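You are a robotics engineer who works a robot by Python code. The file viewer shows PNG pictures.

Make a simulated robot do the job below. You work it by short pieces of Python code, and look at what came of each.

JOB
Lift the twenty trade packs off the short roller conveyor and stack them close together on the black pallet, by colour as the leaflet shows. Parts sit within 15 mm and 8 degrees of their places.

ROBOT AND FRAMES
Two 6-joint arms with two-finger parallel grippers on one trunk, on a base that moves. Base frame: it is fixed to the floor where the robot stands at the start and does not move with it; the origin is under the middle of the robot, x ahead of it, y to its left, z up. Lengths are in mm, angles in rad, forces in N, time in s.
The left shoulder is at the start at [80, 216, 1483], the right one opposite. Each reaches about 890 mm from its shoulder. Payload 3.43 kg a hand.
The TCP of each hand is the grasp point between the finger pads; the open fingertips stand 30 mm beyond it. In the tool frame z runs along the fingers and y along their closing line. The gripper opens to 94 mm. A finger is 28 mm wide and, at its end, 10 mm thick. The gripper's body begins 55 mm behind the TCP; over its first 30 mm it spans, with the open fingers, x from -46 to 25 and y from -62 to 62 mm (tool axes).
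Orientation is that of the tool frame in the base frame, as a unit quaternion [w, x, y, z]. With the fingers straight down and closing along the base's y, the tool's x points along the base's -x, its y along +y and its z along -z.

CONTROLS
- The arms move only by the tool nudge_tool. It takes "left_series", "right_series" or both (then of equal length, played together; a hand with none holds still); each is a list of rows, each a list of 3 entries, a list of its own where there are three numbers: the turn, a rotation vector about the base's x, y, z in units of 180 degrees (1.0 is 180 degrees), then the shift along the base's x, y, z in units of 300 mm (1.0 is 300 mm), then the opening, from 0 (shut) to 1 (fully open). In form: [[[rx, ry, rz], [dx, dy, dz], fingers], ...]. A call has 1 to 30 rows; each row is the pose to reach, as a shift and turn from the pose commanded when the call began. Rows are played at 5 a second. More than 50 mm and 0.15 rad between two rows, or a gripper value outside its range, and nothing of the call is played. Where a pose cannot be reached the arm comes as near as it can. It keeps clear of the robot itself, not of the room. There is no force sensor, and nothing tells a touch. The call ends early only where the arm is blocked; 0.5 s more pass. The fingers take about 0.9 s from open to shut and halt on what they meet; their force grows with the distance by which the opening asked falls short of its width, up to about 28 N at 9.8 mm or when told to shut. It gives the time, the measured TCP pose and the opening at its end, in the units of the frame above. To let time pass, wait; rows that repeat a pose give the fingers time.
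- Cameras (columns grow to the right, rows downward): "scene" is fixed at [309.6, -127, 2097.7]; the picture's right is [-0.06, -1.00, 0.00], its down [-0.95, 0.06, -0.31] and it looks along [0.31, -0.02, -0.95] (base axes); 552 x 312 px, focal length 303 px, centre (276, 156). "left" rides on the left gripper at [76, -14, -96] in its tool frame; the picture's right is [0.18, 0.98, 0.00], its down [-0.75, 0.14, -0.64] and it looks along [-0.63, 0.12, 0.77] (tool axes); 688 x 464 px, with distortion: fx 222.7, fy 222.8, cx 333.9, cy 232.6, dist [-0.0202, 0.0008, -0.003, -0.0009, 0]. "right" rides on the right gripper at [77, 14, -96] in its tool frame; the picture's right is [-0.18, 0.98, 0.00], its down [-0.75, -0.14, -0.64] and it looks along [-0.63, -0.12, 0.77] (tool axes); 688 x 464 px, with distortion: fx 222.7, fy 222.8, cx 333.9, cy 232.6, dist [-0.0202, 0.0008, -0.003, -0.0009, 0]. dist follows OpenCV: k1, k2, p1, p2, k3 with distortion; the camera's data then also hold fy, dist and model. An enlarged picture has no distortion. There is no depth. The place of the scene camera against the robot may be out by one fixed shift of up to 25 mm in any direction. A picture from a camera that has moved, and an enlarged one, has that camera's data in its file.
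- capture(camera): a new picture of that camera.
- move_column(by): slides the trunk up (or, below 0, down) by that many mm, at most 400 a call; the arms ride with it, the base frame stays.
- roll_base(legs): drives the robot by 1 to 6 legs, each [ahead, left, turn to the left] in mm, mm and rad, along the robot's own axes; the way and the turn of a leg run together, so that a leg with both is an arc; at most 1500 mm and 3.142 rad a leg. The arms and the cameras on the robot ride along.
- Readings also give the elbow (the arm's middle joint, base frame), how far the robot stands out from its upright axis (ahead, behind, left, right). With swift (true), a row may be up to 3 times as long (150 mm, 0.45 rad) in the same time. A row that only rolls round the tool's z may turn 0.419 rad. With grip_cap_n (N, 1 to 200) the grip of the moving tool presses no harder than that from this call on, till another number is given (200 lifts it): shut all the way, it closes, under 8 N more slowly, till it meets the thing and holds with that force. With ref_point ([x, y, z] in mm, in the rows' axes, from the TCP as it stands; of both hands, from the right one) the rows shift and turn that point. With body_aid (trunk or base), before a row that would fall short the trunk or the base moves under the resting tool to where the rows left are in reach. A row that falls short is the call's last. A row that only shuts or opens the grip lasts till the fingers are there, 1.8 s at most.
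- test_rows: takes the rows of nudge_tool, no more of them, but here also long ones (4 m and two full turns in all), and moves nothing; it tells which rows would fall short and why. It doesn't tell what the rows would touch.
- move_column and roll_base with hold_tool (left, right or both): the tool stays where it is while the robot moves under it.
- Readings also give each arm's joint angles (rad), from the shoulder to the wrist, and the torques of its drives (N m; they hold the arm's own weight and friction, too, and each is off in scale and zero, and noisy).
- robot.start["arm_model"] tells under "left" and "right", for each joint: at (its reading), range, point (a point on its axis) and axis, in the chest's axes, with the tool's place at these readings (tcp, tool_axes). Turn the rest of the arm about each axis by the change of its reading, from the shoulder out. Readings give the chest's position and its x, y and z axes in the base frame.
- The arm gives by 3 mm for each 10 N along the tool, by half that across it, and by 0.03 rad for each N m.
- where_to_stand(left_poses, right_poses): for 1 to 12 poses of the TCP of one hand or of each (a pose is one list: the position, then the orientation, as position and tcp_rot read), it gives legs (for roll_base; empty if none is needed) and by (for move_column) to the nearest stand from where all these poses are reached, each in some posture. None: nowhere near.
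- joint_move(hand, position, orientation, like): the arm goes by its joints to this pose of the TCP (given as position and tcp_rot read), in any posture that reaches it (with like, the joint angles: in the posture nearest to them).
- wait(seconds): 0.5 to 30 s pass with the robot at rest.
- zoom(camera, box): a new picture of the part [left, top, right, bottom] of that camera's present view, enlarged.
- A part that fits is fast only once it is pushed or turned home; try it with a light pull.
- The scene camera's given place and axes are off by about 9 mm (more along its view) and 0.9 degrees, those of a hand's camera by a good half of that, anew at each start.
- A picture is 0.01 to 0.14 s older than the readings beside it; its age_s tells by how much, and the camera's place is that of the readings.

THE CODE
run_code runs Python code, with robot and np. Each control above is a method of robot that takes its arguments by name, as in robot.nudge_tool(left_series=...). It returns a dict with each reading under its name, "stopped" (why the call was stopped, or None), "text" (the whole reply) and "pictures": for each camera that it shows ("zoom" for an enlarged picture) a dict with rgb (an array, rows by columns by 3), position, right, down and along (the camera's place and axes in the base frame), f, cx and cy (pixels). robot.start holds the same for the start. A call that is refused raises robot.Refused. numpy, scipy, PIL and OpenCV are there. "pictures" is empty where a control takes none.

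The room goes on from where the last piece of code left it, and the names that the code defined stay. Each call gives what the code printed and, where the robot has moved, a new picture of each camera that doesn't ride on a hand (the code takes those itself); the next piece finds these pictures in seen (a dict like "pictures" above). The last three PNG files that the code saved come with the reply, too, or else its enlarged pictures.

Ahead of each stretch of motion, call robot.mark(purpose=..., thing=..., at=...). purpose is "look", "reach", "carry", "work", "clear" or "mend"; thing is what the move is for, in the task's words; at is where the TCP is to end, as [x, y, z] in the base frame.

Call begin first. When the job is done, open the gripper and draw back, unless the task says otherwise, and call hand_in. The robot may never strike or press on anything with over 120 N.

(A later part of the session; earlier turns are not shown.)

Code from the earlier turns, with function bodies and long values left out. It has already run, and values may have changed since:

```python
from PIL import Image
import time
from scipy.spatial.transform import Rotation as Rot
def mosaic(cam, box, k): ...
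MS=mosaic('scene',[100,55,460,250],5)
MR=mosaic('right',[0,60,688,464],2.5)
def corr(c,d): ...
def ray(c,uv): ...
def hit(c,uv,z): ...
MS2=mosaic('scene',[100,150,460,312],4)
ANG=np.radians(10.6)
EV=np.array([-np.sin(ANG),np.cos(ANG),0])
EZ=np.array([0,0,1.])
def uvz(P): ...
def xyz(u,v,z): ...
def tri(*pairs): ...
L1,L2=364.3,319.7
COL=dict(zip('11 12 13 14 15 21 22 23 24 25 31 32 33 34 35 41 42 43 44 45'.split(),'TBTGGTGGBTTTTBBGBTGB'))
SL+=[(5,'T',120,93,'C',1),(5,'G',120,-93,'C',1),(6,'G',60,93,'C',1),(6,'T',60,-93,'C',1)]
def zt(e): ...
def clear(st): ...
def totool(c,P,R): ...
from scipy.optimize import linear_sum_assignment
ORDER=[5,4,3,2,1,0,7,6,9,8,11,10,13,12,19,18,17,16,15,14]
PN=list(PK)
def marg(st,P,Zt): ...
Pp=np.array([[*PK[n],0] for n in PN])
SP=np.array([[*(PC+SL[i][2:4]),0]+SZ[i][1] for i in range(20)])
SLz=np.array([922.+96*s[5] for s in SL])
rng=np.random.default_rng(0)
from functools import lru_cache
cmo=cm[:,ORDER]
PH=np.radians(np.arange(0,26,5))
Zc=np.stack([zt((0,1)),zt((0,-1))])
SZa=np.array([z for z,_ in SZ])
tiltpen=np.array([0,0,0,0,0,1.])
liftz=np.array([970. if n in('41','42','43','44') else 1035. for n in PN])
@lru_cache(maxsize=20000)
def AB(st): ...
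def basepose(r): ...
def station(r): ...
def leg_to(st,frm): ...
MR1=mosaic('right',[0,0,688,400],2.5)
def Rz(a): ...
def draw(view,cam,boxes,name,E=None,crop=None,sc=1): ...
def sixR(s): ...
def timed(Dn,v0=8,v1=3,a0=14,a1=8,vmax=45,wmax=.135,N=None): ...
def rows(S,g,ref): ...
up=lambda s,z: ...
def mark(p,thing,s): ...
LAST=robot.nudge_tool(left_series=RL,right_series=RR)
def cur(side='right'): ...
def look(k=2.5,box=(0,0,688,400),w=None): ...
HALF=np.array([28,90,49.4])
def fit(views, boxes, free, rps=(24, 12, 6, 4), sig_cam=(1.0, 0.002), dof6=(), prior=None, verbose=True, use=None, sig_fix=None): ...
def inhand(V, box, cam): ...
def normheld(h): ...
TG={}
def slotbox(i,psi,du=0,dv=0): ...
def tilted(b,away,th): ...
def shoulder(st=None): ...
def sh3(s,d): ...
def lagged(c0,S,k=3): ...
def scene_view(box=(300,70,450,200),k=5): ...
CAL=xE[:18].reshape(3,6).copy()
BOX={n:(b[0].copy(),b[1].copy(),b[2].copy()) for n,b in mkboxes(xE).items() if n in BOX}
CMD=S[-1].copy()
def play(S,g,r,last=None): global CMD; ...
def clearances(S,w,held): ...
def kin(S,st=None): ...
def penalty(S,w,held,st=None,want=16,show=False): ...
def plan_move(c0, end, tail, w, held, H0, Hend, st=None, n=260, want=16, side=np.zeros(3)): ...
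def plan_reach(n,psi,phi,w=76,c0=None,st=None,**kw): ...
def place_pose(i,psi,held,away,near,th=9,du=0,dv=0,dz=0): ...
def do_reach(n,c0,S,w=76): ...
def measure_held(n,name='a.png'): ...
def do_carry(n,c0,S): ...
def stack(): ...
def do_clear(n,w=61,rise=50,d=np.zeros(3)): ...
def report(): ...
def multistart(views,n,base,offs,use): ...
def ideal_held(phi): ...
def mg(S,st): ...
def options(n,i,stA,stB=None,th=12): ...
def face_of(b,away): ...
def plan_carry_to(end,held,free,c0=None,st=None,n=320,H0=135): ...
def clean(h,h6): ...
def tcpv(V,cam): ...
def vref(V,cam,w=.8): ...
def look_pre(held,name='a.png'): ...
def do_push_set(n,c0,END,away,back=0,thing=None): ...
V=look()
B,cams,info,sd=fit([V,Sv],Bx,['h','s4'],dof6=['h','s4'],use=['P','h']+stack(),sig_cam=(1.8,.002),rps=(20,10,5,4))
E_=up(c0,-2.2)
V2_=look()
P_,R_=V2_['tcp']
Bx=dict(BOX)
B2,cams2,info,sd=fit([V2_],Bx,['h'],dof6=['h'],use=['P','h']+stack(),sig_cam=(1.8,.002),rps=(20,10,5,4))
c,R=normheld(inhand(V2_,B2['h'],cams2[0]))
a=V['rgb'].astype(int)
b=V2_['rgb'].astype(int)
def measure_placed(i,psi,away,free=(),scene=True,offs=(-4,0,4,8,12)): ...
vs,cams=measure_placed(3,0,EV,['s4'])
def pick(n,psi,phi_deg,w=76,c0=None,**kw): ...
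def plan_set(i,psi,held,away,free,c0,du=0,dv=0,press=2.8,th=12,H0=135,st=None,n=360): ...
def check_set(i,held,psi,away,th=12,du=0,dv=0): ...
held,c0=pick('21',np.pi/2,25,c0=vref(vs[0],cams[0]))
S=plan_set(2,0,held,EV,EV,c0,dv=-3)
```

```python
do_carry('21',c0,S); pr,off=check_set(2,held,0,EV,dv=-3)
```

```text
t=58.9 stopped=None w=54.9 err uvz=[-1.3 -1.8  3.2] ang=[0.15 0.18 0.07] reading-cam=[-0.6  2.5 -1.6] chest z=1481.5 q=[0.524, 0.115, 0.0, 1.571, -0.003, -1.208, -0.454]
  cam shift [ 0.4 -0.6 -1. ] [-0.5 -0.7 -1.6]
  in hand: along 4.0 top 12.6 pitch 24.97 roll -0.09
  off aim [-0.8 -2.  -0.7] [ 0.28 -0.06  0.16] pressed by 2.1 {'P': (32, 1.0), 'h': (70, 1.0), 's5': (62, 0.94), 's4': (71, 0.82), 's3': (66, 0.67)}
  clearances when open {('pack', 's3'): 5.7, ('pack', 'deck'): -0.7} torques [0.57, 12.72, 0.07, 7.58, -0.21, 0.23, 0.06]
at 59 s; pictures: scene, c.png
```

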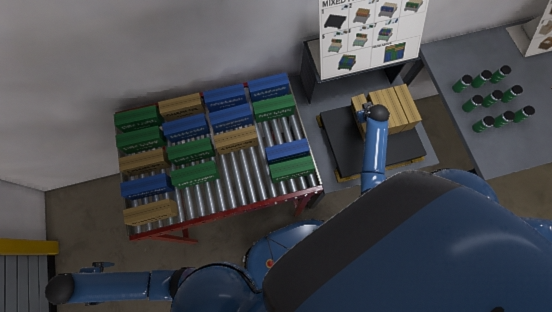

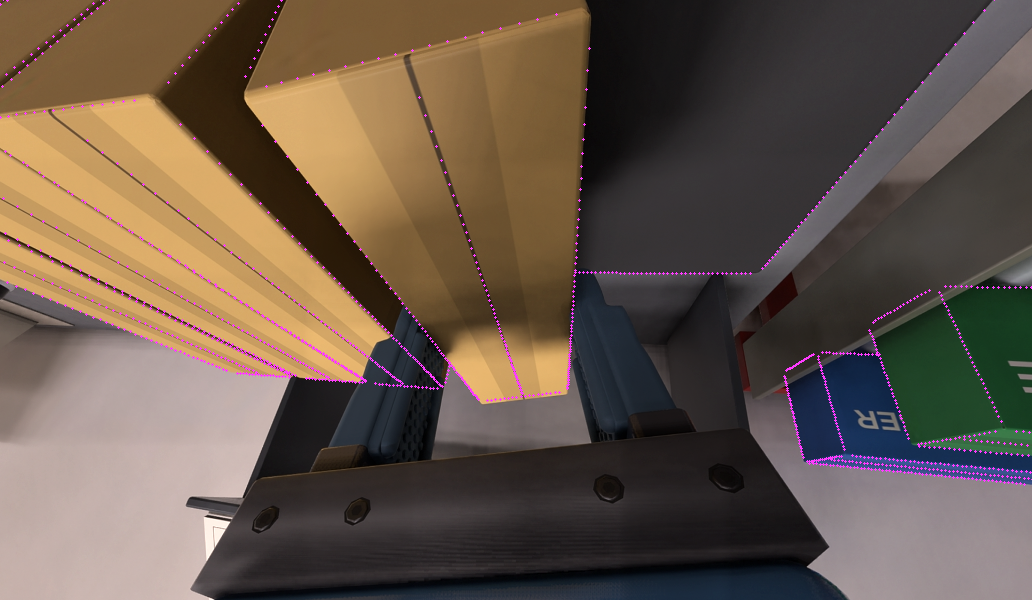

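```python
do_clear('21',60.5,rise=52); vs,cams=measure_placed(2,0,EV,['s3'],offs=(-6,-2,2,6,10))
c0,S=plan_reach('33',np.pi/2,np.radians(27),c0=vref(vs[0],cams[0]),dz=.5); print(robot.test_rows(right_series=rows(S,76,c0))['text'])
```

```text
t=61.9 stopped=None w=60.7 err uvz=[-0.2 -0.9 -0. ] ang=[0.08 0.15 0.05] reading-cam=[-1.   1.2 -0.5] chest z=1481.4 q=[0.524, 0.126, 0.0, 1.712, -0.003, -1.36, -0.454]
  cam shift [-0.1 -1.1 -0.5] [-0.2  0.3 -0.8]
  cam shift [-0.2  0.3 -0. ] [ 0.2  0.1 -0.5]
   {'P': (153, 0.99), 's2': (100, 1.0), 's3': (67, 0.84)}
  s5: du +0.1 dv +0.6 yaw -0.1;  s4: du +0.2 dv +0.5 yaw -0.1;  s3: du +1.2 dv -4.2 yaw -0.2;  s2: du -1.3 dv -6.9 yaw -0.0;
 reach 33 18 [ 39.77  33.89  -6.13   3.42  39.34   1.   134.91  70.92  21.32  53.96  -0.02  -0.06   0.01]
  pen=0.0 d<=673 wrist<=1.58 yaw -0.53..0.35 near: [(9.6, 'finA', '33', 99), (9.6, 'finB', '33', 99), (9.8, 'tipA', '33', 98), (9.8, 'tipB', '33', 97)]
every row is in reach
at 62 s; pictures: scene, a.png, b.png
```

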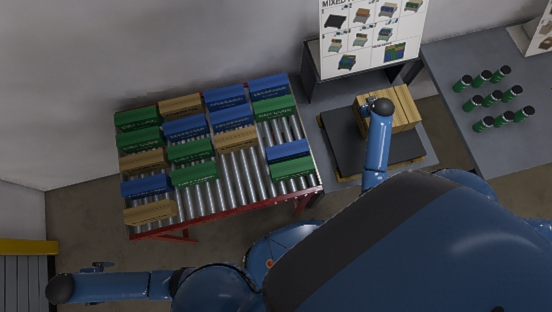

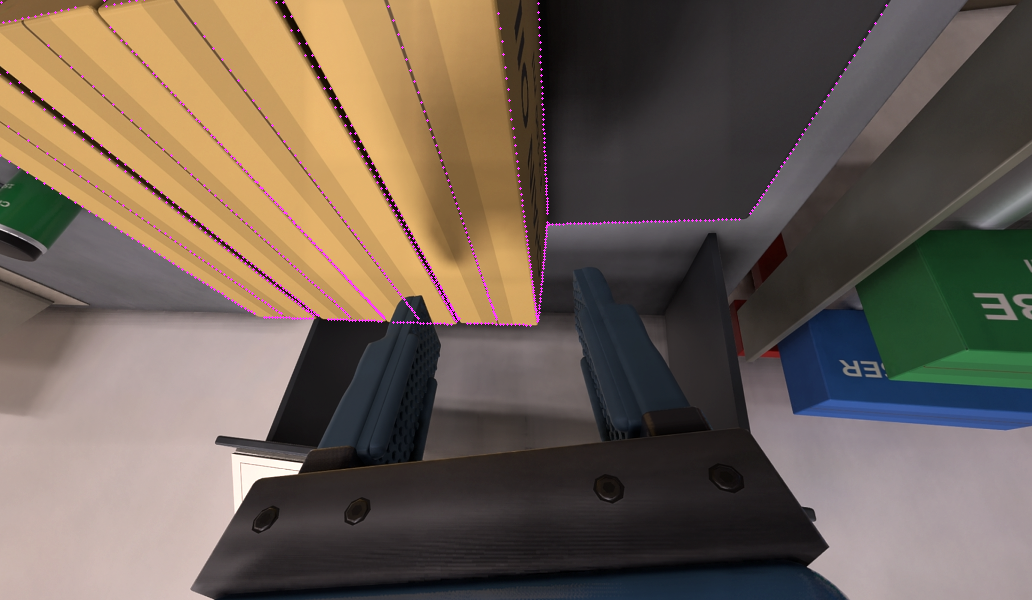

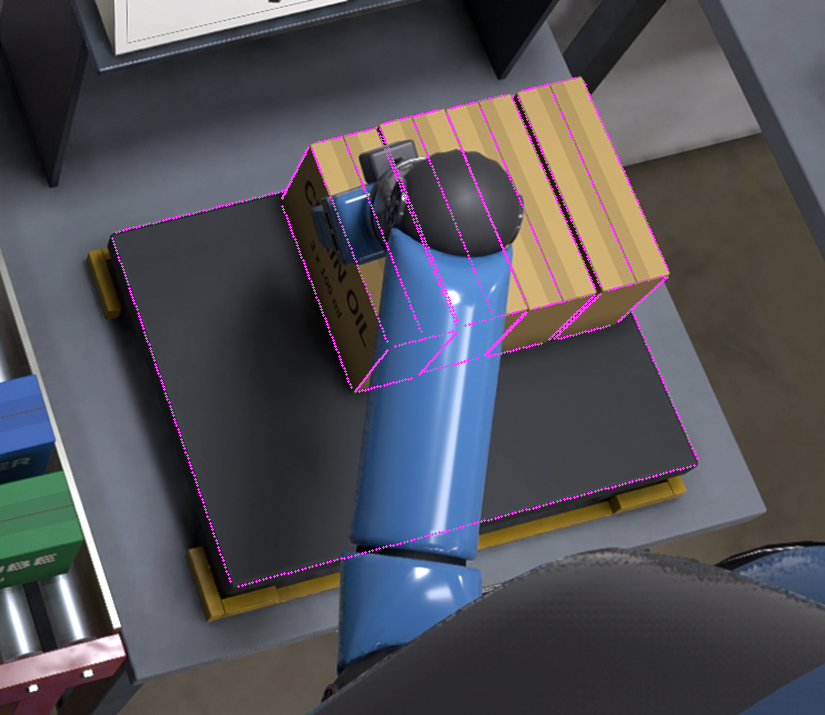

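```python
def grip(n,c0,S,w=76):
    do_reach(n,c0,S,w); V,h,h6,cam=measure_held(n,'c.png')
    assert 53<LAST['right_gripper_width']<56.3,'grip width'
    r=vref(V,cam); print('  seen - aim',uvz((r-CMD)[:3]).round(1)); del BOX[n]; return clean(h,h6),r
held,c0=grip('33',c0,S)
S=plan_set(1,0,held,EV,EV,c0,dv=1.5,du=.5)
do_carry('33',c0,S); pr,off=check_set(1,held,0,EV,dv=1.5)
```

```text
t=67.0 stopped=None w=54.5 err uvz=[1.1 2.1 1.4] ang=[ 0.06  0.16 -0.28] reading-cam=[-1.4 -1.  -2.2] chest z=1481.4 q=[-0.356, 0.745, 0.0, 0.536, 0.466, -1.11, -1.283]
  cam shift [-0.6  0.2 -0.1] [-0.6 -0.7 -0.2]
  3dof: lateral 0.2 along 6.0 top below tcp 12.0 pitch 26.69 yaw -0.03 roll 0.19
  6dof: lateral 0.1 along 6.7 top below tcp 13.0 pitch 26.36 yaw 0.06 roll 0.06
  moved [-0.1  0.3  0. ] (55, 0.69) (65, 0.95)
  seen - aim [0.3 1.8 0.9]
 carry 21 [ 96.62  51.34  10.66   7.69  39.06   0.83 165.21 119.23  48.88  30.1    0.01  -0.05   0.01]
  pen=0.0 d<=674 wrist<=1.55 yaw -0.37..0.35 near: [(-1.2, 'pack', 'conv', 0), (2.7, 'pack', 'deck', 100)]
 t=71.6 stopped=None w=54.5 err uvz=[-0.5 -1.9  2.8] ang=[-0.06 -0.3   0.19] reading-cam=[-0.8  3.3 -0.2] chest z=1482.3 q=[0.365, 0.038, 0.0, 1.656, -0.08, -1.192, -0.284]
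  cam shift [ 0.3  0.1 -0.9] [-0.3 -0.8 -1.4]
  in hand: along 6.5 top 13.0 pitch 26.06 roll -0.10
  off aim [ 0.5 -2.  -0.9] [-0.21 -0.19 -0.  ] pressed by 1.9 {'P': (24, 1.0), 'h': (76, 0.92), 's5': (34, 0.97), 's4': (46, 0.98), 's3': (61, 0.92), 's2': (59, 0.75)}
  clearances when open {('pack', 'deck'): -1.2} torques [0.52, 8.01, -0.01, 6.49, -0.17, 0.16, 0.13]
at 72 s; pictures: scene, c.png
```

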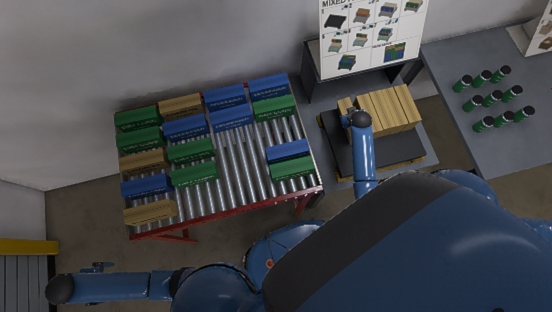

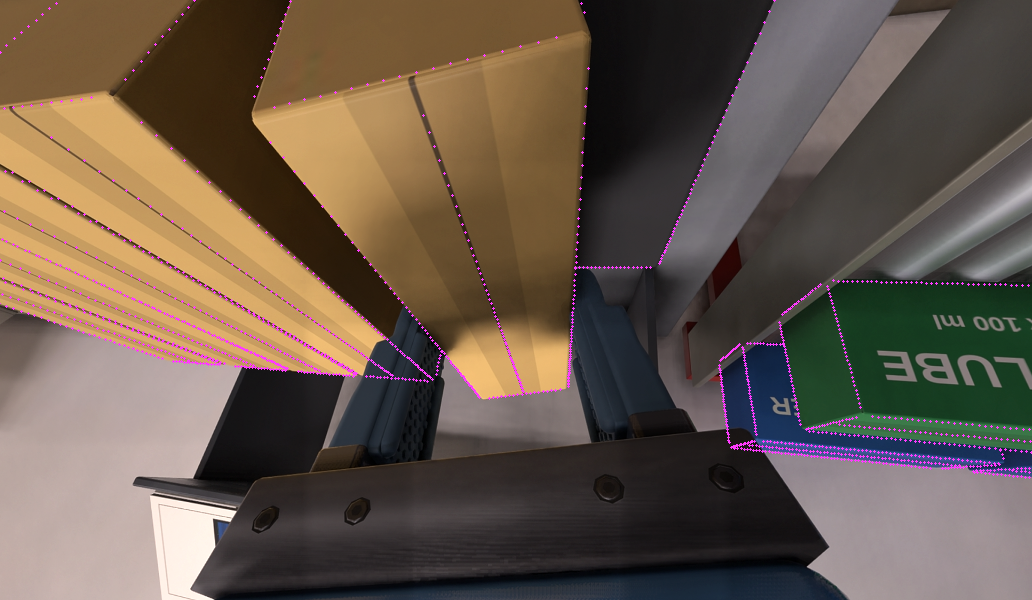

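```python
do_clear('33',60.5,rise=52); vs,cams=measure_placed(1,0,EV,['s2'],offs=(-6,-2,2,6,10))
p=robot.capture(camera='right')['pictures']['right']; Image.fromarray(p['rgb'][::-1,::-1]).resize((1376,928),Image.LANCZOS).save('a.png')
```

```text
t=73.6 stopped=None w=61.0 err uvz=[-1.1  0.2  0.2] ang=[-0.04 -0.21  0.18] reading-cam=[ 1.   0.7 -1.5] chest z=1482.4 q=[0.365, 0.045, 0.0, 1.803, -0.077, -1.344, -0.297]
  cam shift [ 0.7 -1.9 -1.1] [-0.1  0.1 -0.6]
  cam shift [-0.2  0.2  0.1] [ 0.2  0.1 -0.6]
   {'P': (136, 0.99), 's1': (101, 1.0), 's2': (81, 0.9)}
  s5: du +0.1 dv +0.6 yaw -0.1;  s4: du +0.2 dv +0.5 yaw -0.1;  s3: du +1.2 dv -4.2 yaw -0.2;  s2: du -1.5 dv -6.9 yaw +0.0;  s1: du -0.2 dv -2.0 yaw -0.1;
at 74 s; pictures: scene, b.png, a.png
```

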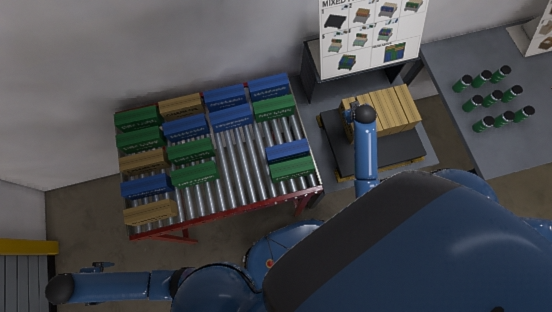

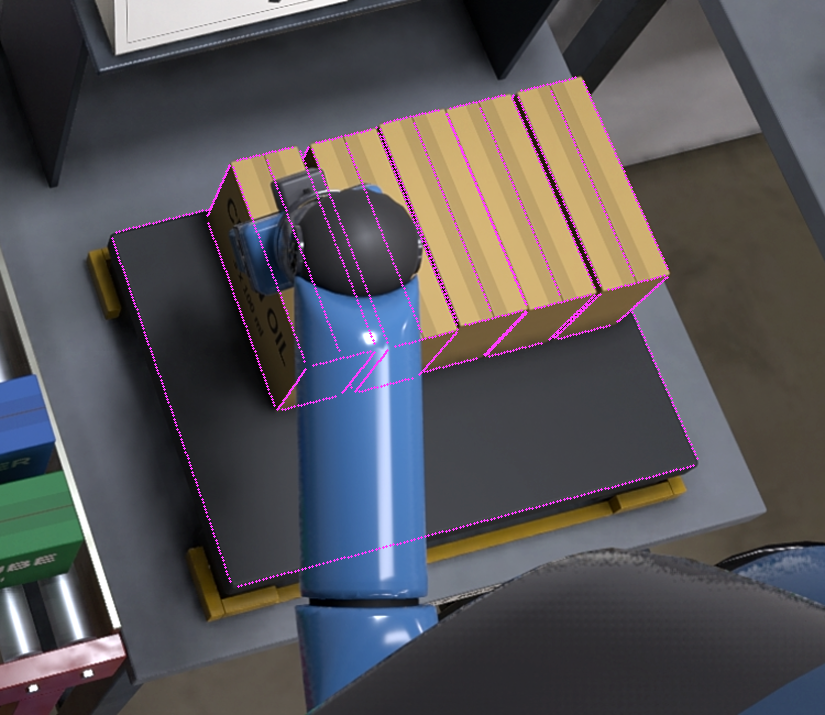

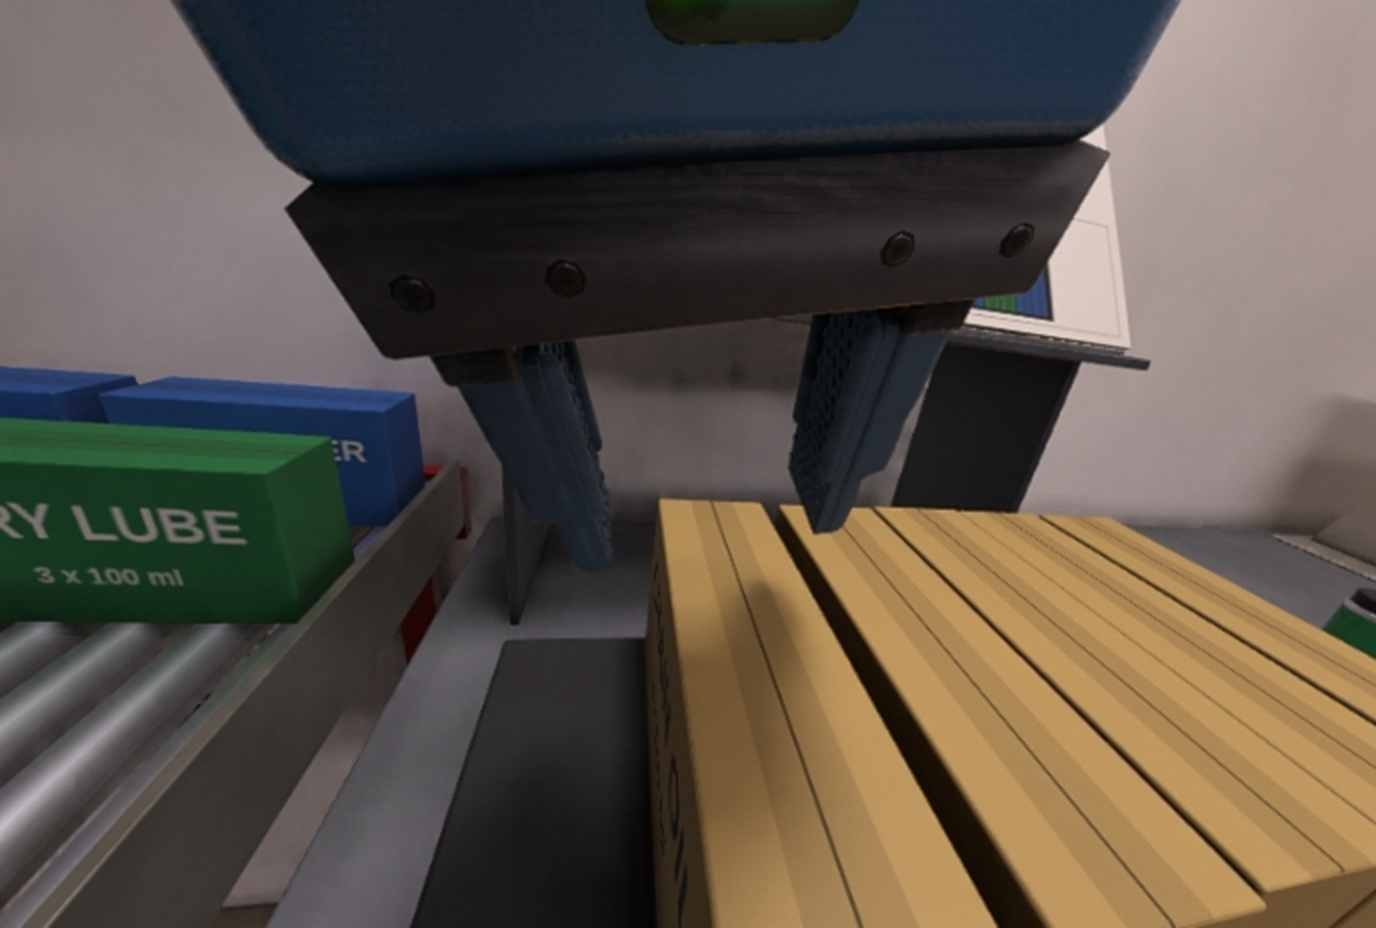

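```python
MS3=mosaic('scene',[150,190,350,312],5); Image.fromarray(np.clip(MS3['rgb']*2.0,0,255).astype(np.uint8)).resize((1500,915),Image.LANCZOS).save('a.png')
cS2=corr(MS2,CAL[0]); cS=corr(MS,CAL[0]); cR=corr(MR,CAL[2])
for uv in [(390,359),(391,371),(383,377)]: print('left foot',uvz(hit(cS2,uv,0)))
for uv in [(782,100),(798,94),(804,100)]: print('right foot',uvz(hit(cR,uv,0)))
for uv in [(730,135),(745,131),(755,150)]: print('bench foot',uvz(hit(cR,uv,0)))
for nm,pr in dict(stopNear=((cS,(1108,647)),(corr(MR1,CAL[2]),(0,0))),).items(): pass
c1=corr(MR1,CAL[2])
for z in (835,845,855,865): print(z,uvz(hit(cS,(1108,647),z)).round(),uvz(hit(cS,(950,168),z)).round(),uvz(hit(c1,(829,5),z)).round(),uvz(hit(c1,(853,550),z)).round())
```

```text
left foot [489.945 289.458   0.   ]
left foot [470.396 291.373   0.   ]
left foot [464.337 306.047   0.   ]
right foot [ 469.354 -411.057    0.   ]
right foot [ 470.992 -381.462    0.   ]
right foot [ 483.024 -375.28     0.   ]
bench foot [ 485.996 -521.321    0.   ]
bench foot [ 489.84 -493.13    0.  ]
bench foot [ 524.422 -490.163    0.   ]
835 [ 492. -458.  835.] [ 975. -453.  835.] [ 530. -455.  835.] [ 769. -456.  835.]
845 [ 491. -456.  845.] [ 969. -451.  845.] [ 531. -455.  845.] [ 761. -456.  845.]
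855 [ 489. -454.  855.] [ 964. -449.  855.] [ 533. -455.  855.] [ 754. -456.  855.]
865 [ 487. -452.  865.] [ 958. -447.  865.] [ 534. -455.  865.] [ 746. -456.  865.]
at 74 s; pictures: a.png
```

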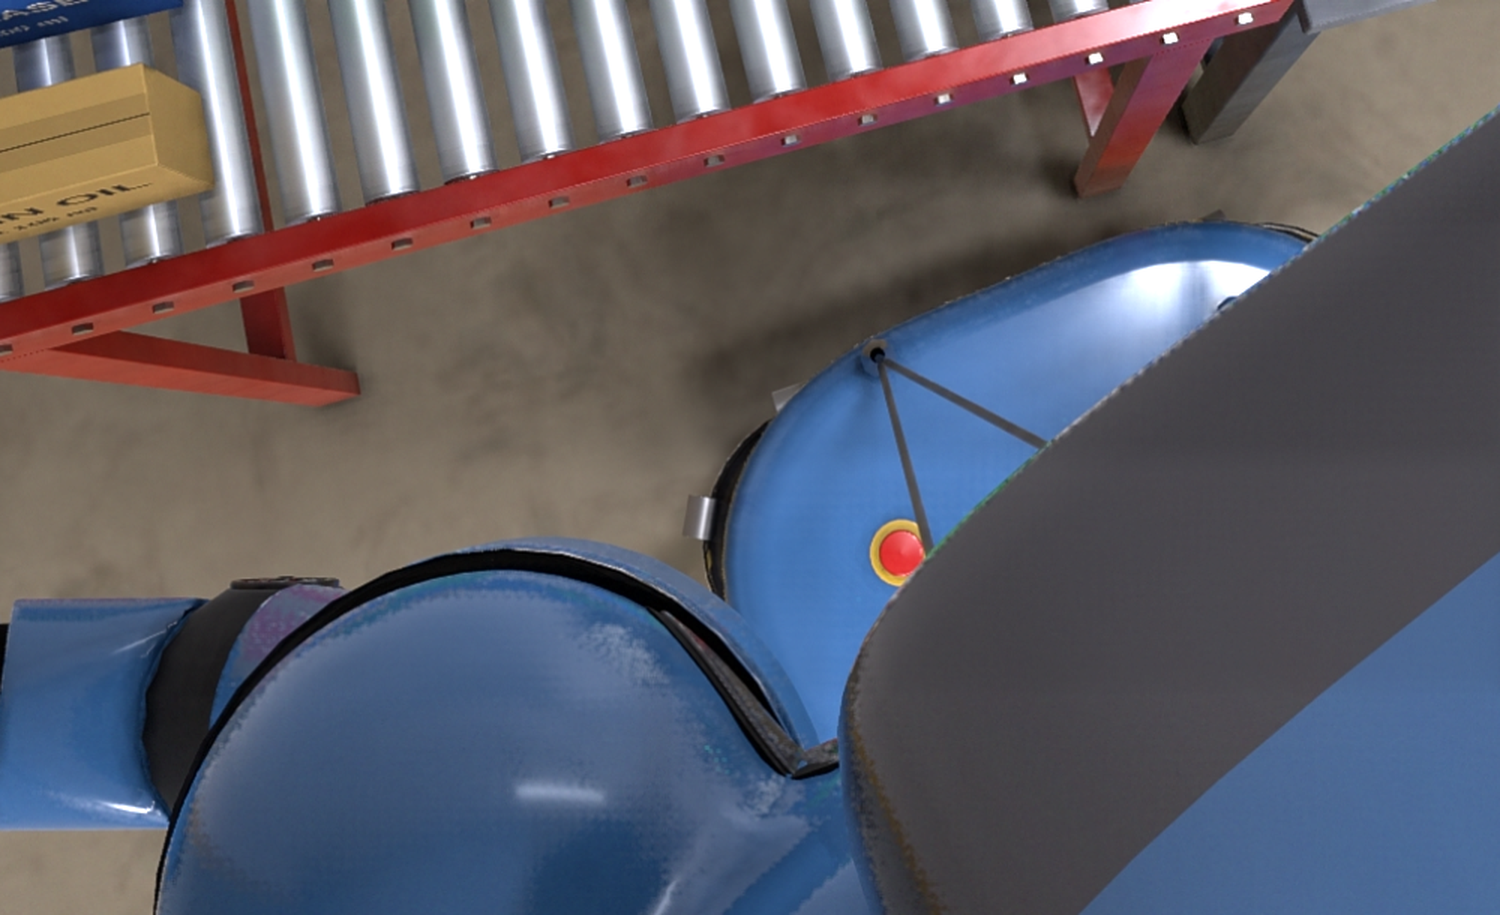

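```python
cS3=corr(MS3,CAL[0]); bp=basepose(LAST); print(bp)
cb=totool(cS3,np.r_[bp[:2],0],Rz(bp[2])); ca=cS2
f=lambda p:(p[0]/1.5,p[1]/1.5)
for nm,a,b in [('anchor',(526,486),(877,354)),('estop',(507,597),(900,552)),('bracket F',(477,479),(772,395)),('bracket S1',(419,519),(687,494)),('bracket S2',(408,538),(683,534)),('anchor2',(725,530),(1228,304))]:
    print(nm,tri((ca,a),(cb,f(b))))
for a0,a1,b0,b1 in [((526,488),(452,647),(879,358),(929,550)),((529,488),(530,647),(881,357),(1042,447))]:
    n1=np.cross(ray(ca,a0),ray(ca,a1)); n2=np.cross(ray(cb,f(b0)),ray(cb,f(b1))); d=np.cross(n1,n2); print('rod dir',d/np.linalg.norm(d))
for z in (150,250):
    print(z,[hit(cb,f(uv),z)[:2].round(0).tolist() for uv in [(706,560),(715,485),(745,435),(830,370),(900,325),(1050,263),(1150,228),(1205,218),(1222,210),(1260,222),(1315,235)]])
    print(z,[hit(ca,uv,z)[:2].round(0).tolist() for uv in [(412,640),(413,560),(440,510),(480,488),(540,470),(620,461),(700,462),(745,459)]])
for uv in [(1080,197),(1120,188),(1073,180),(358,372),(359,393),(322,406),(1195,143),(1233,133)]: print(uv,uvz(hit(cS3,f(uv),0)).round())
```

```text
[ 213.6   -269.8      0.303]
anchor (array([223.942, 110.146, 306.704]), [array([0.4, 0.5]), array([-0.7, -0.4])])
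estop (array([ 82.179, 146.116, 274.93 ]), [array([-0.2, -0.3]), array([0.4, 0.2])])
bracket F (array([233.281, 203.277, 163.896]), [array([0.3, 0.4]), array([-0.5, -0.3])])
bracket S1 (array([184.948, 294.35 , 152.774]), [array([-0.6, -0.7]), array([0.9, 0.6])])
bracket S2 (array([158.556, 308.601, 157.112]), [array([0.3, 0.3]), array([-0.4, -0.3])])
anchor2 (array([ 152.773, -157.137,  323.61 ]), [array([-2.9, -3.3]), array([4.5, 2.4])])
rod dir [-0.225  0.012  0.974]
rod dir [-0.196 -0.127  0.972]
150 [[132.0, 298.0], [184.0, 272.0], [212.0, 235.0], [234.0, 152.0], [247.0, 84.0], [247.0, -52.0], [242.0, -142.0], [233.0, -189.0], [233.0, -205.0], [212.0, -231.0], [185.0, -269.0]]
150 [[20.0, 305.0], [128.0, 303.0], [194.0, 263.0], [220.0, 202.0], [239.0, 111.0], [242.0, -11.0], [232.0, -133.0], [231.0, -201.0]]
250 [[132.0, 288.0], [181.0, 263.0], [207.0, 228.0], [229.0, 149.0], [240.0, 85.0], [241.0, -44.0], [236.0, -130.0], [227.0, -174.0], [228.0, -189.0], [208.0, -214.0], [182.0, -251.0]]
250 [[35.0, 282.0], [137.0, 281.0], [199.0, 242.0], [225.0, 184.0], [242.0, 98.0], [246.0, -18.0], [235.0, -133.0], [234.0, -198.0]]
(1080, 197) [ 472. -380.    0.]
(1120, 188) [ 470. -417.    0.]
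(1073, 180) [ 489. -378.    0.]
(358, 372) [490. 288.   0.]
(359, 393) [472. 290.   0.]
(322, 406) [470. 324.   0.]
(1195, 143) [ 492. -496.    0.]
(1233, 133) [ 492. -533.    0.]
at 74 s; pictures: none, as the robot has not moved
```

```python
half=np.array([(249,0),(249,90),(244,142),(237,207),(214,240),(188,296),(160,311),(0,307),(-200,290),(-332,150)],float); poly=np.r_[half,half[::-1]*[1,-1]].astype(np.float32)
LEGS=[(470,288),(470,324),(492,288),(470,-380),(470,-417),(492,-380),(490,-495),(490,-533),(490,-975),(490,-1015),(600,288),(600,-380)]
def setup(order,phis=(0,10,15,20,25,28,30)):
    global PN,PH,Pp,Zc,SZa,SP,SLz,cmo,tiltpen,liftz,ORD,AB
    PN=[n for n in BOX if n in COL]; PH=np.radians(phis); ORD=list(order)
    Pp=np.array([[*uvz(BOX[n][0])[:2],0] for n in PN]); Zc=np.stack([zt((0,1)),zt((0,-1))]); pc=uvz(BOX['P'][0])[:2]
    SZa=[];SP=[]
    for i in range(20):
        s=SL[i]; Z=np.stack([zt(e) for e in(((1,0),(-1,0)) if s[4]=='L' else((0,1),(0,-1)))]); off=np.zeros(3)
        if i not in(5,10,11,19):
            aw=np.array([0,1,0.]) if s[4]=='L' else np.array([-1.,0,0]); Z=Z@Rot.from_rotvec(np.cross(EZ,aw)*np.radians(12)).as_matrix().T; off=aw*23
        SZa.append(Z);SP.append(np.r_[pc+TG[i],0]+off)
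    SZa=np.array(SZa);SP=np.array(SP); SLz=np.array([938.+98.7*s[5] for s in SL])
    cmo=np.array([[COL[n]==SL[i][1] for i in ORD] for n in PN]); tiltpen=np.array([max(0,p-25)*1.2 for p in phis])
    liftz=np.array([985. if n in('41','42','44') else 1050. for n in PN])
    @lru_cache(maxsize=20000)
    def AB_(st):
        off=lambda Z:Z*[-17.5,-17.5,0]
        a=np.minimum(marg(st,(Pp+[0,0,932])[:,None,None,:]+off(Zc)[None],Zc[None]),marg(st,(Pp+np.outer(liftz,EZ))[:,None,None,:]+off(Zc)[None],Zc[None])).max(1)
        b=np.minimum(marg(st,(SP+np.outer(SLz,EZ))[:,None,None,:]+off(SZa),SZa),marg(st,(SP+np.outer(SLz+48,EZ))[:,None,None,:]+off(SZa),SZa)).max(1)
        pen=max(0,38-clear(st))**2*4+max(0,st[3]-1490)**2+max(0,st[0]-288)**2+max(0,1290-st[3])**2+max(0,st[2]-.38)**2*8000
        return a,b,pen
    AB=AB_
def score2(X,cuts,det=False):
    m=len(ORD); ab=[AB(tuple(x)) for x in X]; ev=np.searchsorted(cuts,np.arange(2*m),side='right')
    A=np.stack([ab[k][0] for k in ev[0::2]],1); B=np.stack([ab[ev[2*j+1]][1][ORD[j]] for j in range(m)])
    M3=np.minimum(A,B[None])-tiltpen; M=M3.max(2)
    C=np.where(cmo,np.maximum(0,15-M)**2,1e7); r,c=linear_sum_assignment(C)
    if det:
        o=np.argsort(c); return [(PN[r[j]],ORD[c[j]],int(ev[2*c[j]]),int(ev[2*c[j]+1]),int(M[r[j],c[j]]),round(np.degrees(PH[M3[r[j],c[j]].argmax()]))) for j in o]
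    D=np.diff(np.r_[[ST0],X],axis=0); mv=np.hypot(D[:,0],D[:,1])+250*abs(D[:,2])
    return C[r,c].sum()+sum(x[2] for x in ab)+0.15*(mv+.5*abs(D[:,3])).sum()+40*((mv>1).sum()+(abs(D[:,3])>1).sum())
def opt4(X,cuts,n,T0=120):
    X=np.array(X,float);cuts=np.array(cuts);f=score2(X,cuts);best=(f,X,cuts); sc=np.array([20,35,.1,35]); K=len(X)
    for it in range(n):
        T=T0*(1-it/n)**3; Y=X.copy();c=cuts.copy(); q=rng.random(); k=rng.integers(K)
        if q<.2 and len(c): c[rng.integers(len(c))]+=rng.choice([-4,-2,-1,1,2,4]); c=np.sort(np.clip(c,1,2*len(ORD)-1))
        elif q<.25:
            j=k+rng.choice([-1,1]); src=ST0 if j<0 else X[min(j,K-1)]; sl=slice(0,3) if rng.random()<.5 else slice(3,4); Y[k,sl]=src[sl]
        else:
            d=sc*rng.normal(size=4)*(rng.random(4)<.6)*rng.choice([.15,.5,1.5])
            if q<.5: Y[k]+=d
            else:
                Y[(X[:,:3]==X[k,:3]).all(1),:3]+=d[:3]; Y[X[:,3]==X[k,3],3]+=d[3]*(X[k,3]!=ST0[3])
        g=score2(Y,c)
        if g<=f-T*np.log(rng.random()): X,cuts,f=Y,c,g
        if f<best[0]: best=(f,X,cuts)
    return best
setup(ORDER[5:]); ST0=np.array(station(LAST)); t=time.time(); z0=ST0[3]
for X0,c0_ in [([[255,-60,.27,z0],[285,-45,.38,1350],[200,-100,.1,1350],[255,-70,.3,1425]],[10,18,20]),([[265,-55,.3,1400],[265,-55,.3,1320],[180,-130,.3,1420]],[10,16]),([[265,-55,.3,z0],[265,-55,.3,1340],[180,-130,.3,1420]],[10,19])]:
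  for rep in range(3):
    f,X,c=opt4(X0,c0_,9000); print(round(f),c,X.round(2).tolist(),[round(clear(x)) for x in X],'\n   ',score2(X,c,True),round(time.time()-t))
```

```text
309 [10 18 20] [[282.64, -34.8, 0.17, 1482.4], [288.69, -21.8, 0.41, 1352.65], [259.55, -87.46, 0.36, 1352.65], [259.55, -87.46, 0.36, 1442.58]] [43, 53, 38, 38] 
    [('11', 0, 0, 0, 117, 30), ('42', 7, 0, 0, 34, 30), ('34', 6, 0, 0, 23, 25), ('23', 9, 0, 0, 44, 30), ('22', 8, 0, 0, 64, 30), ('15', 11, 1, 1, 12, 28), ('13', 10, 1, 1, 21, 30), ('25', 13, 1, 1, 12, 30), ('14', 12, 1, 1, 23, 30), ('12', 19, 2, 2, 14, 25), ('35', 18, 3, 3, 26, 15), ('44', 17, 3, 3, 36, 25), ('41', 16, 3, 3, 28, 25), ('45', 15, 3, 3, 18, 25), ('24', 14, 3, 3, 20, 30)] 16
331 [15 18 20] [[276.69, -44.21, 0.31, 1410.32], [287.87, -9.28, 0.38, 1346.36], [248.06, -92.52, 0.38, 1346.36], [248.06, -92.52, 0.38, 1460.12]] [69, 43, 40, 40] 
    [('13', 0, 0, 0, 76, 30), ('45', 7, 0, 0, 26, 25), ('35', 6, 0, 0, 16, 25), ('14', 9, 0, 0, 20, 25), ('44', 8, 0, 0, 20, 25), ('41', 11, 0, 0, 15, 30), ('11', 10, 0, 0, 45, 30), ('25', 13, 0, 1, 19, 25), ('15', 12, 1, 1, 14, 28), ('12', 19, 2, 2, 15, 25), ('24', 18, 3, 3, 47, 15), ('23', 17, 3, 3, 36, 25), ('22', 16, 3, 3, 41, 25), ('34', 15, 3, 3, 14, 25), ('42', 14, 3, 3, 27, 25)] 33
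357 [12 18 20] [[198.49, -136.43, 0.12, 1370.03], [287.86, 2.79, 0.4, 1370.03], [215.41, -87.08, 0.21, 1370.03], [262.58, -25.34, 0.33, 1433.05]] [38, 40, 38, 65] 
    [('11', 0, 0, 0, 75, 30), ('12', 7, 0, 0, 23, 30), ('34', 6, 0, 0, 25, 30), ('23', 9, 0, 0, 46, 30), ('22', 8, 0, 0, 21, 30), ('44', 11, 0, 0, 25, 25), ('13', 10, 1, 1, 24, 30), ('25', 13, 1, 1, 15, 30), ('15', 12, 1, 1, 14, 25), ('24', 19, 2, 2, 14, 25), ('45', 18, 3, 3, 24, 15), ('14', 17, 3, 3, 15, 25), ('41', 16, 3, 3, 38, 25), ('35', 15, 3, 3, 21, 25), ('42', 14, 3, 3, 15, 30)] 48
483 [ 8 14] [[259.53, -78.17, 0.29, 1482.4], [287.95, -13.1, 0.35, 1337.23], [225.43, -108.09, 0.4, 1422.2]] [39, 39, 36] 
    [('13', 0, 0, 0, 16, 28), ('42', 7, 0, 0, 43, 25), ('34', 6, 0, 0, 30, 25), ('41', 9, 0, 0, 43, 25), ('15', 8, 1, 1, 8, 25), ('14', 11, 1, 1, 13, 30), ('25', 10, 1, 1, 10, 30), ('11', 13, 2, 2, 86, 30), ('22', 12, 2, 2, 30, 30), ('35', 19, 2, 2, 5, 25), ('45', 18, 2, 2, 13, 10), ('44', 17, 2, 2, 28, 25), ('23', 16, 2, 2, 22, 30), ('12', 15, 2, 2, 13, 30), ('24', 14, 2, 2, 11, 30)] 60
489 [10 11] [[283.87, -24.72, 0.28, 1423.3], [287.56, -15.33, 0.38, 1335.25], [223.81, -108.81, 0.41, 1426.78]] [47, 46, 37] 
    [('25', 0, 0, 0, 18, 25), ('42', 7, 0, 0, 23, 28), ('35', 6, 0, 0, 20, 25), ('14', 9, 0, 0, 23, 25), ('41', 8, 0, 0, 28, 25), ('15', 11, 1, 2, 14, 25), ('11', 10, 2, 2, 43, 30), ('13', 13, 2, 2, 28, 30), ('23', 12, 2, 2, 38, 30), ('34', 19, 2, 2, 3, 25), ('45', 18, 2, 2, 10, 10), ('44', 17, 2, 2, 31, 25), ('22', 16, 2, 2, 26, 30), ('24', 15, 2, 2, 17, 30), ('12', 14, 2, 2, 15, 30)] 70
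461 [ 8 11] [[273.0, 7.29, 0.33, 1426.91], [273.0, 7.29, 0.33, 1292.67], [221.95, -109.77, 0.41, 1426.47]] [39, 39, 37] 
    [('25', 0, 0, 0, 22, 25), ('42', 7, 0, 0, 16, 30), ('35', 6, 0, 0, 19, 25), ('41', 9, 0, 0, 14, 25), ('15', 8, 1, 1, 14, 28), ('14', 11, 1, 2, 19, 30), ('11', 10, 2, 2, 43, 30), ('13', 13, 2, 2, 27, 30), ('23', 12, 2, 2, 38, 30), ('34', 19, 2, 2, 4, 25), ('45', 18, 2, 2, 9, 10), ('22', 17, 2, 2, 28, 28), ('44', 16, 2, 2, 26, 30), ('24', 15, 2, 2, 17, 30), ('12', 14, 2, 2, 15, 30)] 86
501 [8 9] [[236.47, 23.35, 0.31, 1372.54], [282.31, 14.81, 0.4, 1372.42], [213.72, -116.38, 0.43, 1438.96]] [63, 38, 36] 
    [('25', 0, 0, 0, 13, 25), ('35', 7, 0, 0, 14, 25), ('45', 6, 0, 0, 16, 25), ('14', 9, 0, 0, 31, 30), ('15', 8, 1, 2, 14, 25), ('23', 11, 2, 2, 21, 30), ('11', 10, 2, 2, 50, 30), ('13', 13, 2, 2, 16, 30), ('22', 12, 2, 2, 43, 30), ('42', 19, 2, 2, 2, 25), ('24', 18, 2, 2, 36, 20), ('44', 17, 2, 2, 41, 25), ('41', 16, 2, 2, 11, 20), ('34', 15, 2, 2, 14, 30), ('12', 14, 2, 2, 27, 30)] 99
505 [10 11] [[280.89, -25.49, 0.26, 1410.32], [287.76, -10.72, 0.38, 1344.36], [214.14, -111.56, 0.4, 1437.33]] [49, 44, 36] 
    [('25', 0, 0, 0, 18, 25), ('45', 7, 0, 0, 32, 25), ('35', 6, 0, 0, 17, 25), ('14', 9, 0, 0, 24, 25), ('41', 8, 0, 0, 20, 25), ('15', 11, 1, 2, 14, 25), ('11', 10, 2, 2, 51, 30), ('13', 13, 2, 2, 14, 30), ('23', 12, 2, 2, 48, 30), ('42', 19, 2, 2, 2, 25), ('24', 18, 2, 2, 37, 25), ('22', 17, 2, 2, 37, 28), ('44', 16, 2, 2, 35, 30), ('34', 15, 2, 2, 15, 30), ('12', 14, 2, 2, 27, 30)] 112
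423 [15 19] [[270.44, -46.34, 0.32, 1405.55], [277.47, 21.15, 0.38, 1362.36], [209.96, -104.71, 0.12, 1457.15]] [70, 38, 37] 
    [('13', 0, 0, 0, 74, 30), ('35', 7, 0, 0, 16, 25), ('24', 6, 0, 0, 27, 30), ('14', 9, 0, 0, 18, 28), ('41', 8, 0, 0, 15, 25), ('44', 11, 0, 0, 15, 30), ('11', 10, 0, 0, 43, 30), ('25', 13, 0, 1, 16, 25), ('15', 12, 1, 1, 15, 25), ('45', 19, 1, 2, 9, 25), ('12', 18, 2, 2, 11, 30), ('23', 17, 2, 2, 59, 25), ('22', 16, 2, 2, 60, 30), ('34', 15, 2, 2, 23, 20), ('42', 14, 2, 2, 10, 25)] 126
at 74 s; pictures: none, as the robot has not moved
```

```python
def way(sts):
    frm=basepose(LAST); legs=[]; cl=[]
    for st in sts:
        leg=leg_to(st,frm); legs.append(leg); c=[]
        for t_ in np.linspace(0.001,1,40):
            th=leg[2]*t_; V=np.eye(2) if abs(th)<1e-6 else np.array([[np.sin(th),-(1-np.cos(th))],[1-np.cos(th),np.sin(th)]])/th
            p=frm[:2]+Rz(frm[2])[:2,:2]@V@(np.array(leg[:2])*t_); u=uvz([*p,0]); c.append(clear((u[0],u[1],frm[2]+th-ANG)))
        cl.append(round(min(c))); frm=np.r_[xyz(st[0],st[1],0)[:2],st[2]+ANG]
    print('legs',np.round(legs,2).tolist(),'clear',cl); return legs
for st in [(270,-45,.22,z0),(262,-50,.25,z0)]:
    print(st,clear(st))
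    for n,i in (('11',0),('42',7),('34',6),('23',9),('22',8)): options(n,i,st)
legs=way([(160,-105,.14),(268,-46,.23)])
```

```text
(270, -45, 0.22, np.float64(1482.4)) 60.500846080238446
11 -> 0 0:25(-90)/80(180)  10:51(90)/106(0)  15:68(90)/120(0)  20:86(90)/134(0)  25:106(90)/148(0)  30:127(90)/159(0)
42 -> 7 0:22(90)/-33(90)  10:36(-90)/-1(-90)  15:41(-90)/13(-90)  20:45(-90)/26(-90)  25:47(-90)/37(-90)  30:48(-90)/47(-90)
34 -> 6 0:15(90)/63(90)  10:18(90)/96(-90)  15:21(90)/116(-90)  20:24(90)/133(-90)  25:26(90)/140(-90)  30:30(90)/147(-90)
23 -> 9 0:7(90)/-24(90)  10:25(90)/9(-90)  15:35(90)/23(-90)  20:46(90)/37(-90)  25:57(90)/48(-90)  30:69(90)/58(-90)
22 -> 8 0:-14(90)/52(90)  10:12(90)/78(-90)  15:27(90)/82(-90)  20:42(90)/86(-90)  25:57(90)/90(-90)  30:73(90)/95(-90)
(262, -50, 0.25, np.float64(1482.4)) 61.184731596784644
11 -> 0 0:25(90)/81(180)  10:52(90)/106(0)  15:68(90)/120(0)  20:86(90)/134(0)  25:106(90)/149(0)  30:127(90)/159(0)
42 -> 7 0:22(90)/-33(90)  10:35(-90)/-0(-90)  15:40(-90)/14(-90)  20:44(-90)/27(-90)  25:46(-90)/38(-90)  30:47(-90)/47(-90)
34 -> 6 0:16(90)/63(90)  10:19(90)/96(-90)  15:22(90)/116(-90)  20:25(90)/126(-90)  25:28(90)/133(-90)  30:31(90)/140(-90)
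23 -> 9 0:7(90)/-23(90)  10:25(90)/10(-90)  15:36(90)/24(-90)  20:47(90)/37(-90)  25:58(90)/49(-90)  30:69(90)/58(-90)
22 -> 8 0:-14(90)/52(90)  10:12(90)/71(-90)  15:27(90)/75(-90)  20:42(90)/79(-90)  25:57(90)/83(-90)  30:73(90)/89(-90)
legs [[25.37, 197.87, 0.02], [117.05, 38.14, 0.09]] clear [48, 44]
at 74 s; pictures: none, as the robot has not moved
```

```python
def drive(legs,purpose,thing):
    global LAST,CMD
    b0=basepose(LAST); b=b0.copy()
    for l in legs:
        th=l[2]; V=np.eye(2) if abs(th)<1e-6 else np.array([[np.sin(th),-(1-np.cos(th))],[1-np.cos(th),np.sin(th)]])/th
        b=np.r_[b[:2]+Rz(b[2])[:2,:2]@V@np.array(l[:2]),b[2]+th]
    mv=lambda s,b:np.r_[np.r_[b[:2],0]+Rz(b[2]-b0[2])@(s[:3]-np.r_[b0[:2],0]),s[3]+b[2]-b0[2],s[4:]]
    mark(purpose,thing,mv(CMD,b)); LAST=robot.roll_base(legs=legs); CMD=mv(CMD,basepose(LAST)); c=cur()
    print(LAST['t'],LAST['stopped'],'station',np.round(station(LAST),3),'clear',round(clear(station(LAST))),'cam-cmd',(c-CMD).round(3),LAST['stands out']); 
    if LAST['stopped']: print(LAST['text'])
drive(legs,'reach','tan trade pack on the conveyor')
def relocate(name='a.png'):
    V=look(); B,cams,info,sd=fit([V],BOX,[],sig_cam=(3,.004),rps=(24,12,6,4)); print('  ',info); draw(V,cams[0],BOX,name,sc=.6); r=tcpv(V,cams[0]); print('  seen-cmd',uvz((r-CMD)[:3]).round(1),np.degrees((r-CMD)[3:]).round(2)); return r
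c0=relocate()
```

```text
77.1 None station [ 267.504  -45.993    0.232 1482.1  ] clear 62 cam-cmd [-0.986  1.    -0.185 -0.    -0.004  0.002] [542.0, 405.0, 708.0, 443.0]
  cam shift [ 1.1 -0.8 -0.1] [0.3 2.6 0.9]
   {'25': (32, 0.81), '35': (48, 1.0), '34': (111, 0.81), '45': (55, 1.0), '44': (136, 0.79)}
  seen-cmd [ 0.3  0.  -0.2] [-0.14 -0.34  0.12]
at 77 s; pictures: scene, a.png
```

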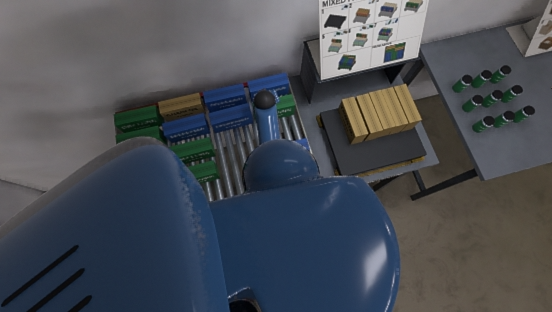

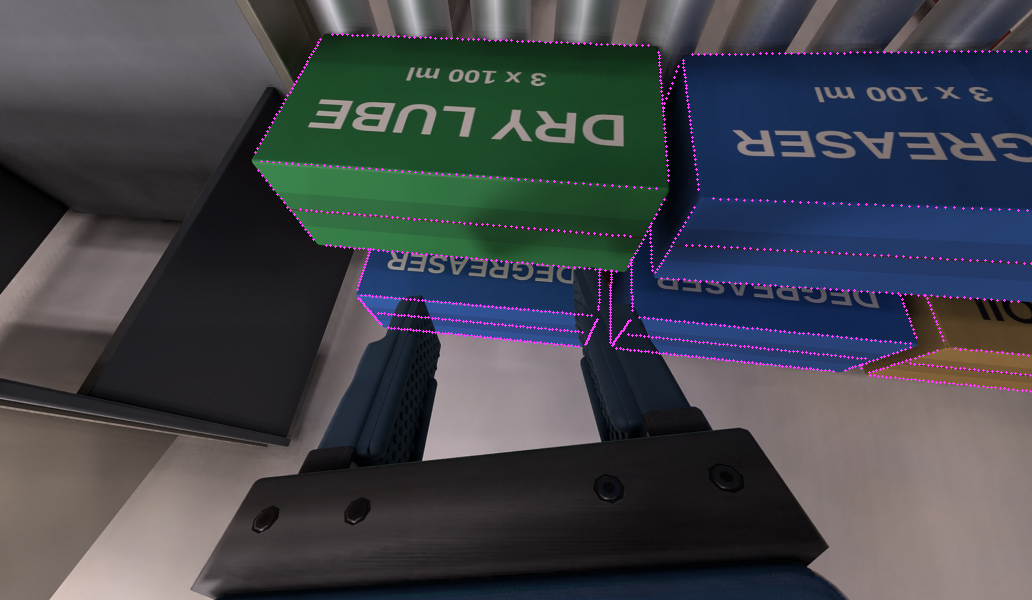

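```python
held,c0=pick('11',np.pi/2,20,c0=c0)
S=plan_set(0,0,held,EV,EV,c0,dv=1.0,du=.5); print(robot.test_rows(right_series=rows(S,0,c0)[:30])['text'])
```

```text
reach 11 20 [  2.    40.08 -30.    13.99  56.88   1.    93.94  50.95  63.1   33.54   0.04  -0.    -0.15]
  pen=0.0 d<=567 wrist<=1.61 yaw -0.36..0.97 near: [(9.6, 'finA', '11', 99), (9.6, 'finB', '11', 99), (9.8, 'tipA', '11', 97), (9.8, 'tipB', '11', 97)]
 t=82.7 stopped=None w=54.7 err uvz=[0.5 0.3 0.1] ang=[-0.06  0.31  0.13] reading-cam=[-1.  -0.9 -1.5] chest z=1483.7 q=[-0.972, 0.234, 0.0, 1.4, 0.131, -1.307, -0.374]
  cam shift [-1.  -0.6  0.3] [-1.8 -2.4 -1.9]
  3dof: lateral -0.1 along 5.9 top below tcp 9.6 pitch 20.06 yaw 0.14 roll 0.49
  6dof: lateral 0.0 along 5.7 top below tcp 10.0 pitch 19.92 yaw 0.11 roll 0.15
  moved [-1.2 -0.4  0. ] (55, 0.87) (61, 0.95)
  seen - aim [-0.7 -0.2  0.2]
 carry 27 [112.4   93.41 -35.25 -11.29  -4.33   0.87 110.91 200.02  82.02  94.04   0.    -0.04  -0.22]
  pen=0.5 d<=568 wrist<=1.71 yaw -1.10..0.97 near: [(-0.3, 'pack', 'conv', 0), (3.0, 'pack', 'deck', 100), (9.9, 'pack', 's1', 100)]
right hand would fall short: row 16, 17, 18, 19, 20, 21, 22, 23, 24, 25, 26, 27 (row 16: the arm would meet the robot's body; short by 46.0 mm and 0.07 rad; another posture of the arm reaches the last pose; with body_aid the robot looks for a place from which the rows are in reach)
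at 83 s; pictures: scene, c.png
```

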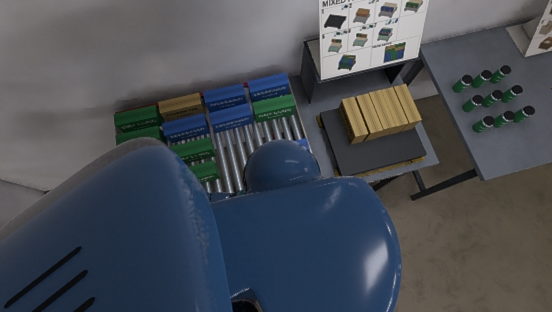

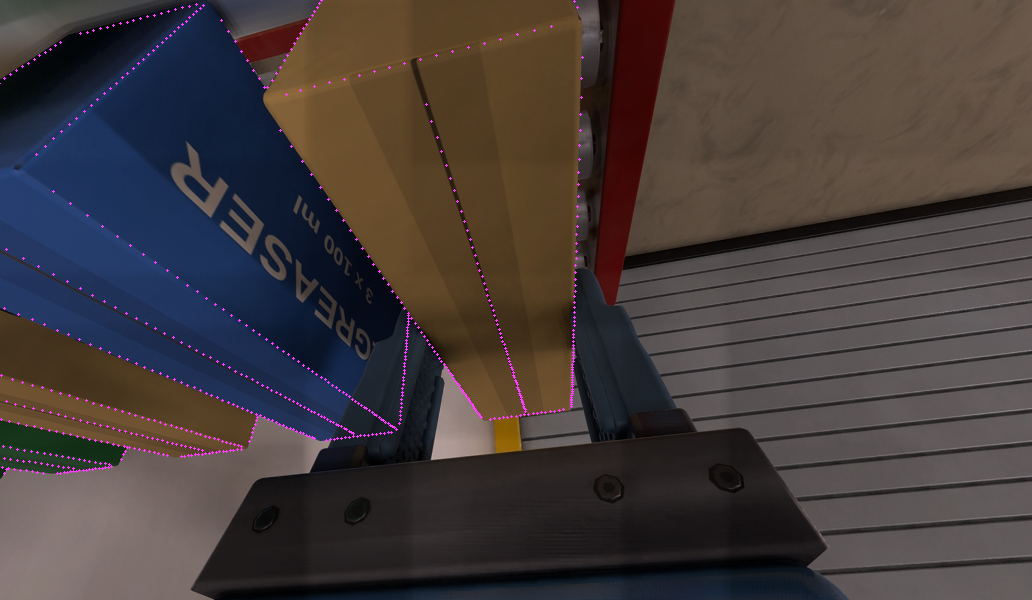

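```python
def q2of(S,st=None):
    S=np.atleast_2d(S); D=S[:,:3]-205*sixR(S)[:,:,2]-shoulder(st); d=np.clip(np.linalg.norm(D,axis=1),100,683.9); el=np.arctan2(D[:,2],np.hypot(D[:,0],D[:,1]))
    return el-np.arccos((d*d+L1*L1-L2*L2)/(2*d*L1))+np.pi/2-.102
print(np.c_[q2of(S),kin(S)[1],kin(S)[2]].round(2).T)
_pen=penalty; Q2MIN=0.0
def penalty(S,w,held,st=None,want=16,show=False):
    q=q2of(S,st); lim=min(Q2MIN,q[0]-.02,q[-1]-.02)
    if show: print(f'  q2>={q.min():.2f}',end='')
    return _pen(S,w,held,st,want,show)+(max(0,lim-q.min())*100)**2*.5
S=plan_set(0,0,held,EV,EV,c0,dv=1.0,du=.5,n=500); print(np.c_[q2of(S),kin(S)[1],kin(S)[2]].round(2).T); print(robot.test_rows(right_series=rows(S,0,c0)[:30])['text'])
```

```text
[[ 0.23  0.23  0.22  0.18  0.09 -0.01 -0.1  -0.2  -0.29 -0.37 -0.44 -0.49 -0.51 -0.5  -0.45 -0.38 -0.3  -0.21 -0.13 -0.05 -0.    0.03  0.06  0.08  0.09  0.1
   0.1 ]
 [ 0.97  0.97  0.97  0.96  0.93  0.9   0.86  0.8   0.72  0.61  0.47  0.29  0.07 -0.15 -0.36 -0.53 -0.66 -0.77 -0.85 -0.92 -0.98 -1.03 -1.06 -1.09 -1.1  -1.1
  -1.1 ]
 [ 1.34  1.4   1.49  1.61  1.68  1.71  1.71  1.71  1.7   1.68  1.65  1.63  1.61  1.61  1.63  1.66  1.69  1.69  1.68  1.64  1.59  1.52  1.46  1.4   1.36  1.33
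   1.31]]
 carry 29 [110.97  76.26 189.66  38.69  47.07   0.45  63.93  75.37  62.61  23.72  -0.14   0.1   -0.41]
  q2>=-0.00  pen=4.2 d<=568 wrist<=1.93 yaw -1.10..0.97 near: [(-0.3, 'pack', 'conv', 0), (3.0, 'pack', 'deck', 100), (9.9, 'pack', 's1', 100)]
[[ 0.23  0.23  0.24  0.24  0.21  0.17  0.13  0.1   0.08  0.06  0.05  0.05  0.04  0.04  0.04  0.03  0.03  0.01 -0.    0.    0.02  0.04  0.06  0.07  0.07  0.08
   0.09  0.1   0.1 ]
 [ 0.97  0.97  0.97  0.95  0.89  0.81  0.73  0.63  0.53  0.43  0.32  0.21  0.1  -0.01 -0.13 -0.24 -0.36 -0.48 -0.6  -0.72 -0.84 -0.94 -1.02 -1.06 -1.08 -1.09
  -1.1  -1.1  -1.1 ]
 [ 1.34  1.4   1.49  1.61  1.7   1.74  1.78  1.82  1.85  1.88  1.9   1.91  1.93  1.93  1.92  1.91  1.89  1.86  1.82  1.78  1.74  1.69  1.63  1.55  1.47  1.41
   1.36  1.33  1.31]]
every row is in reach
at 83 s; pictures: scene
```

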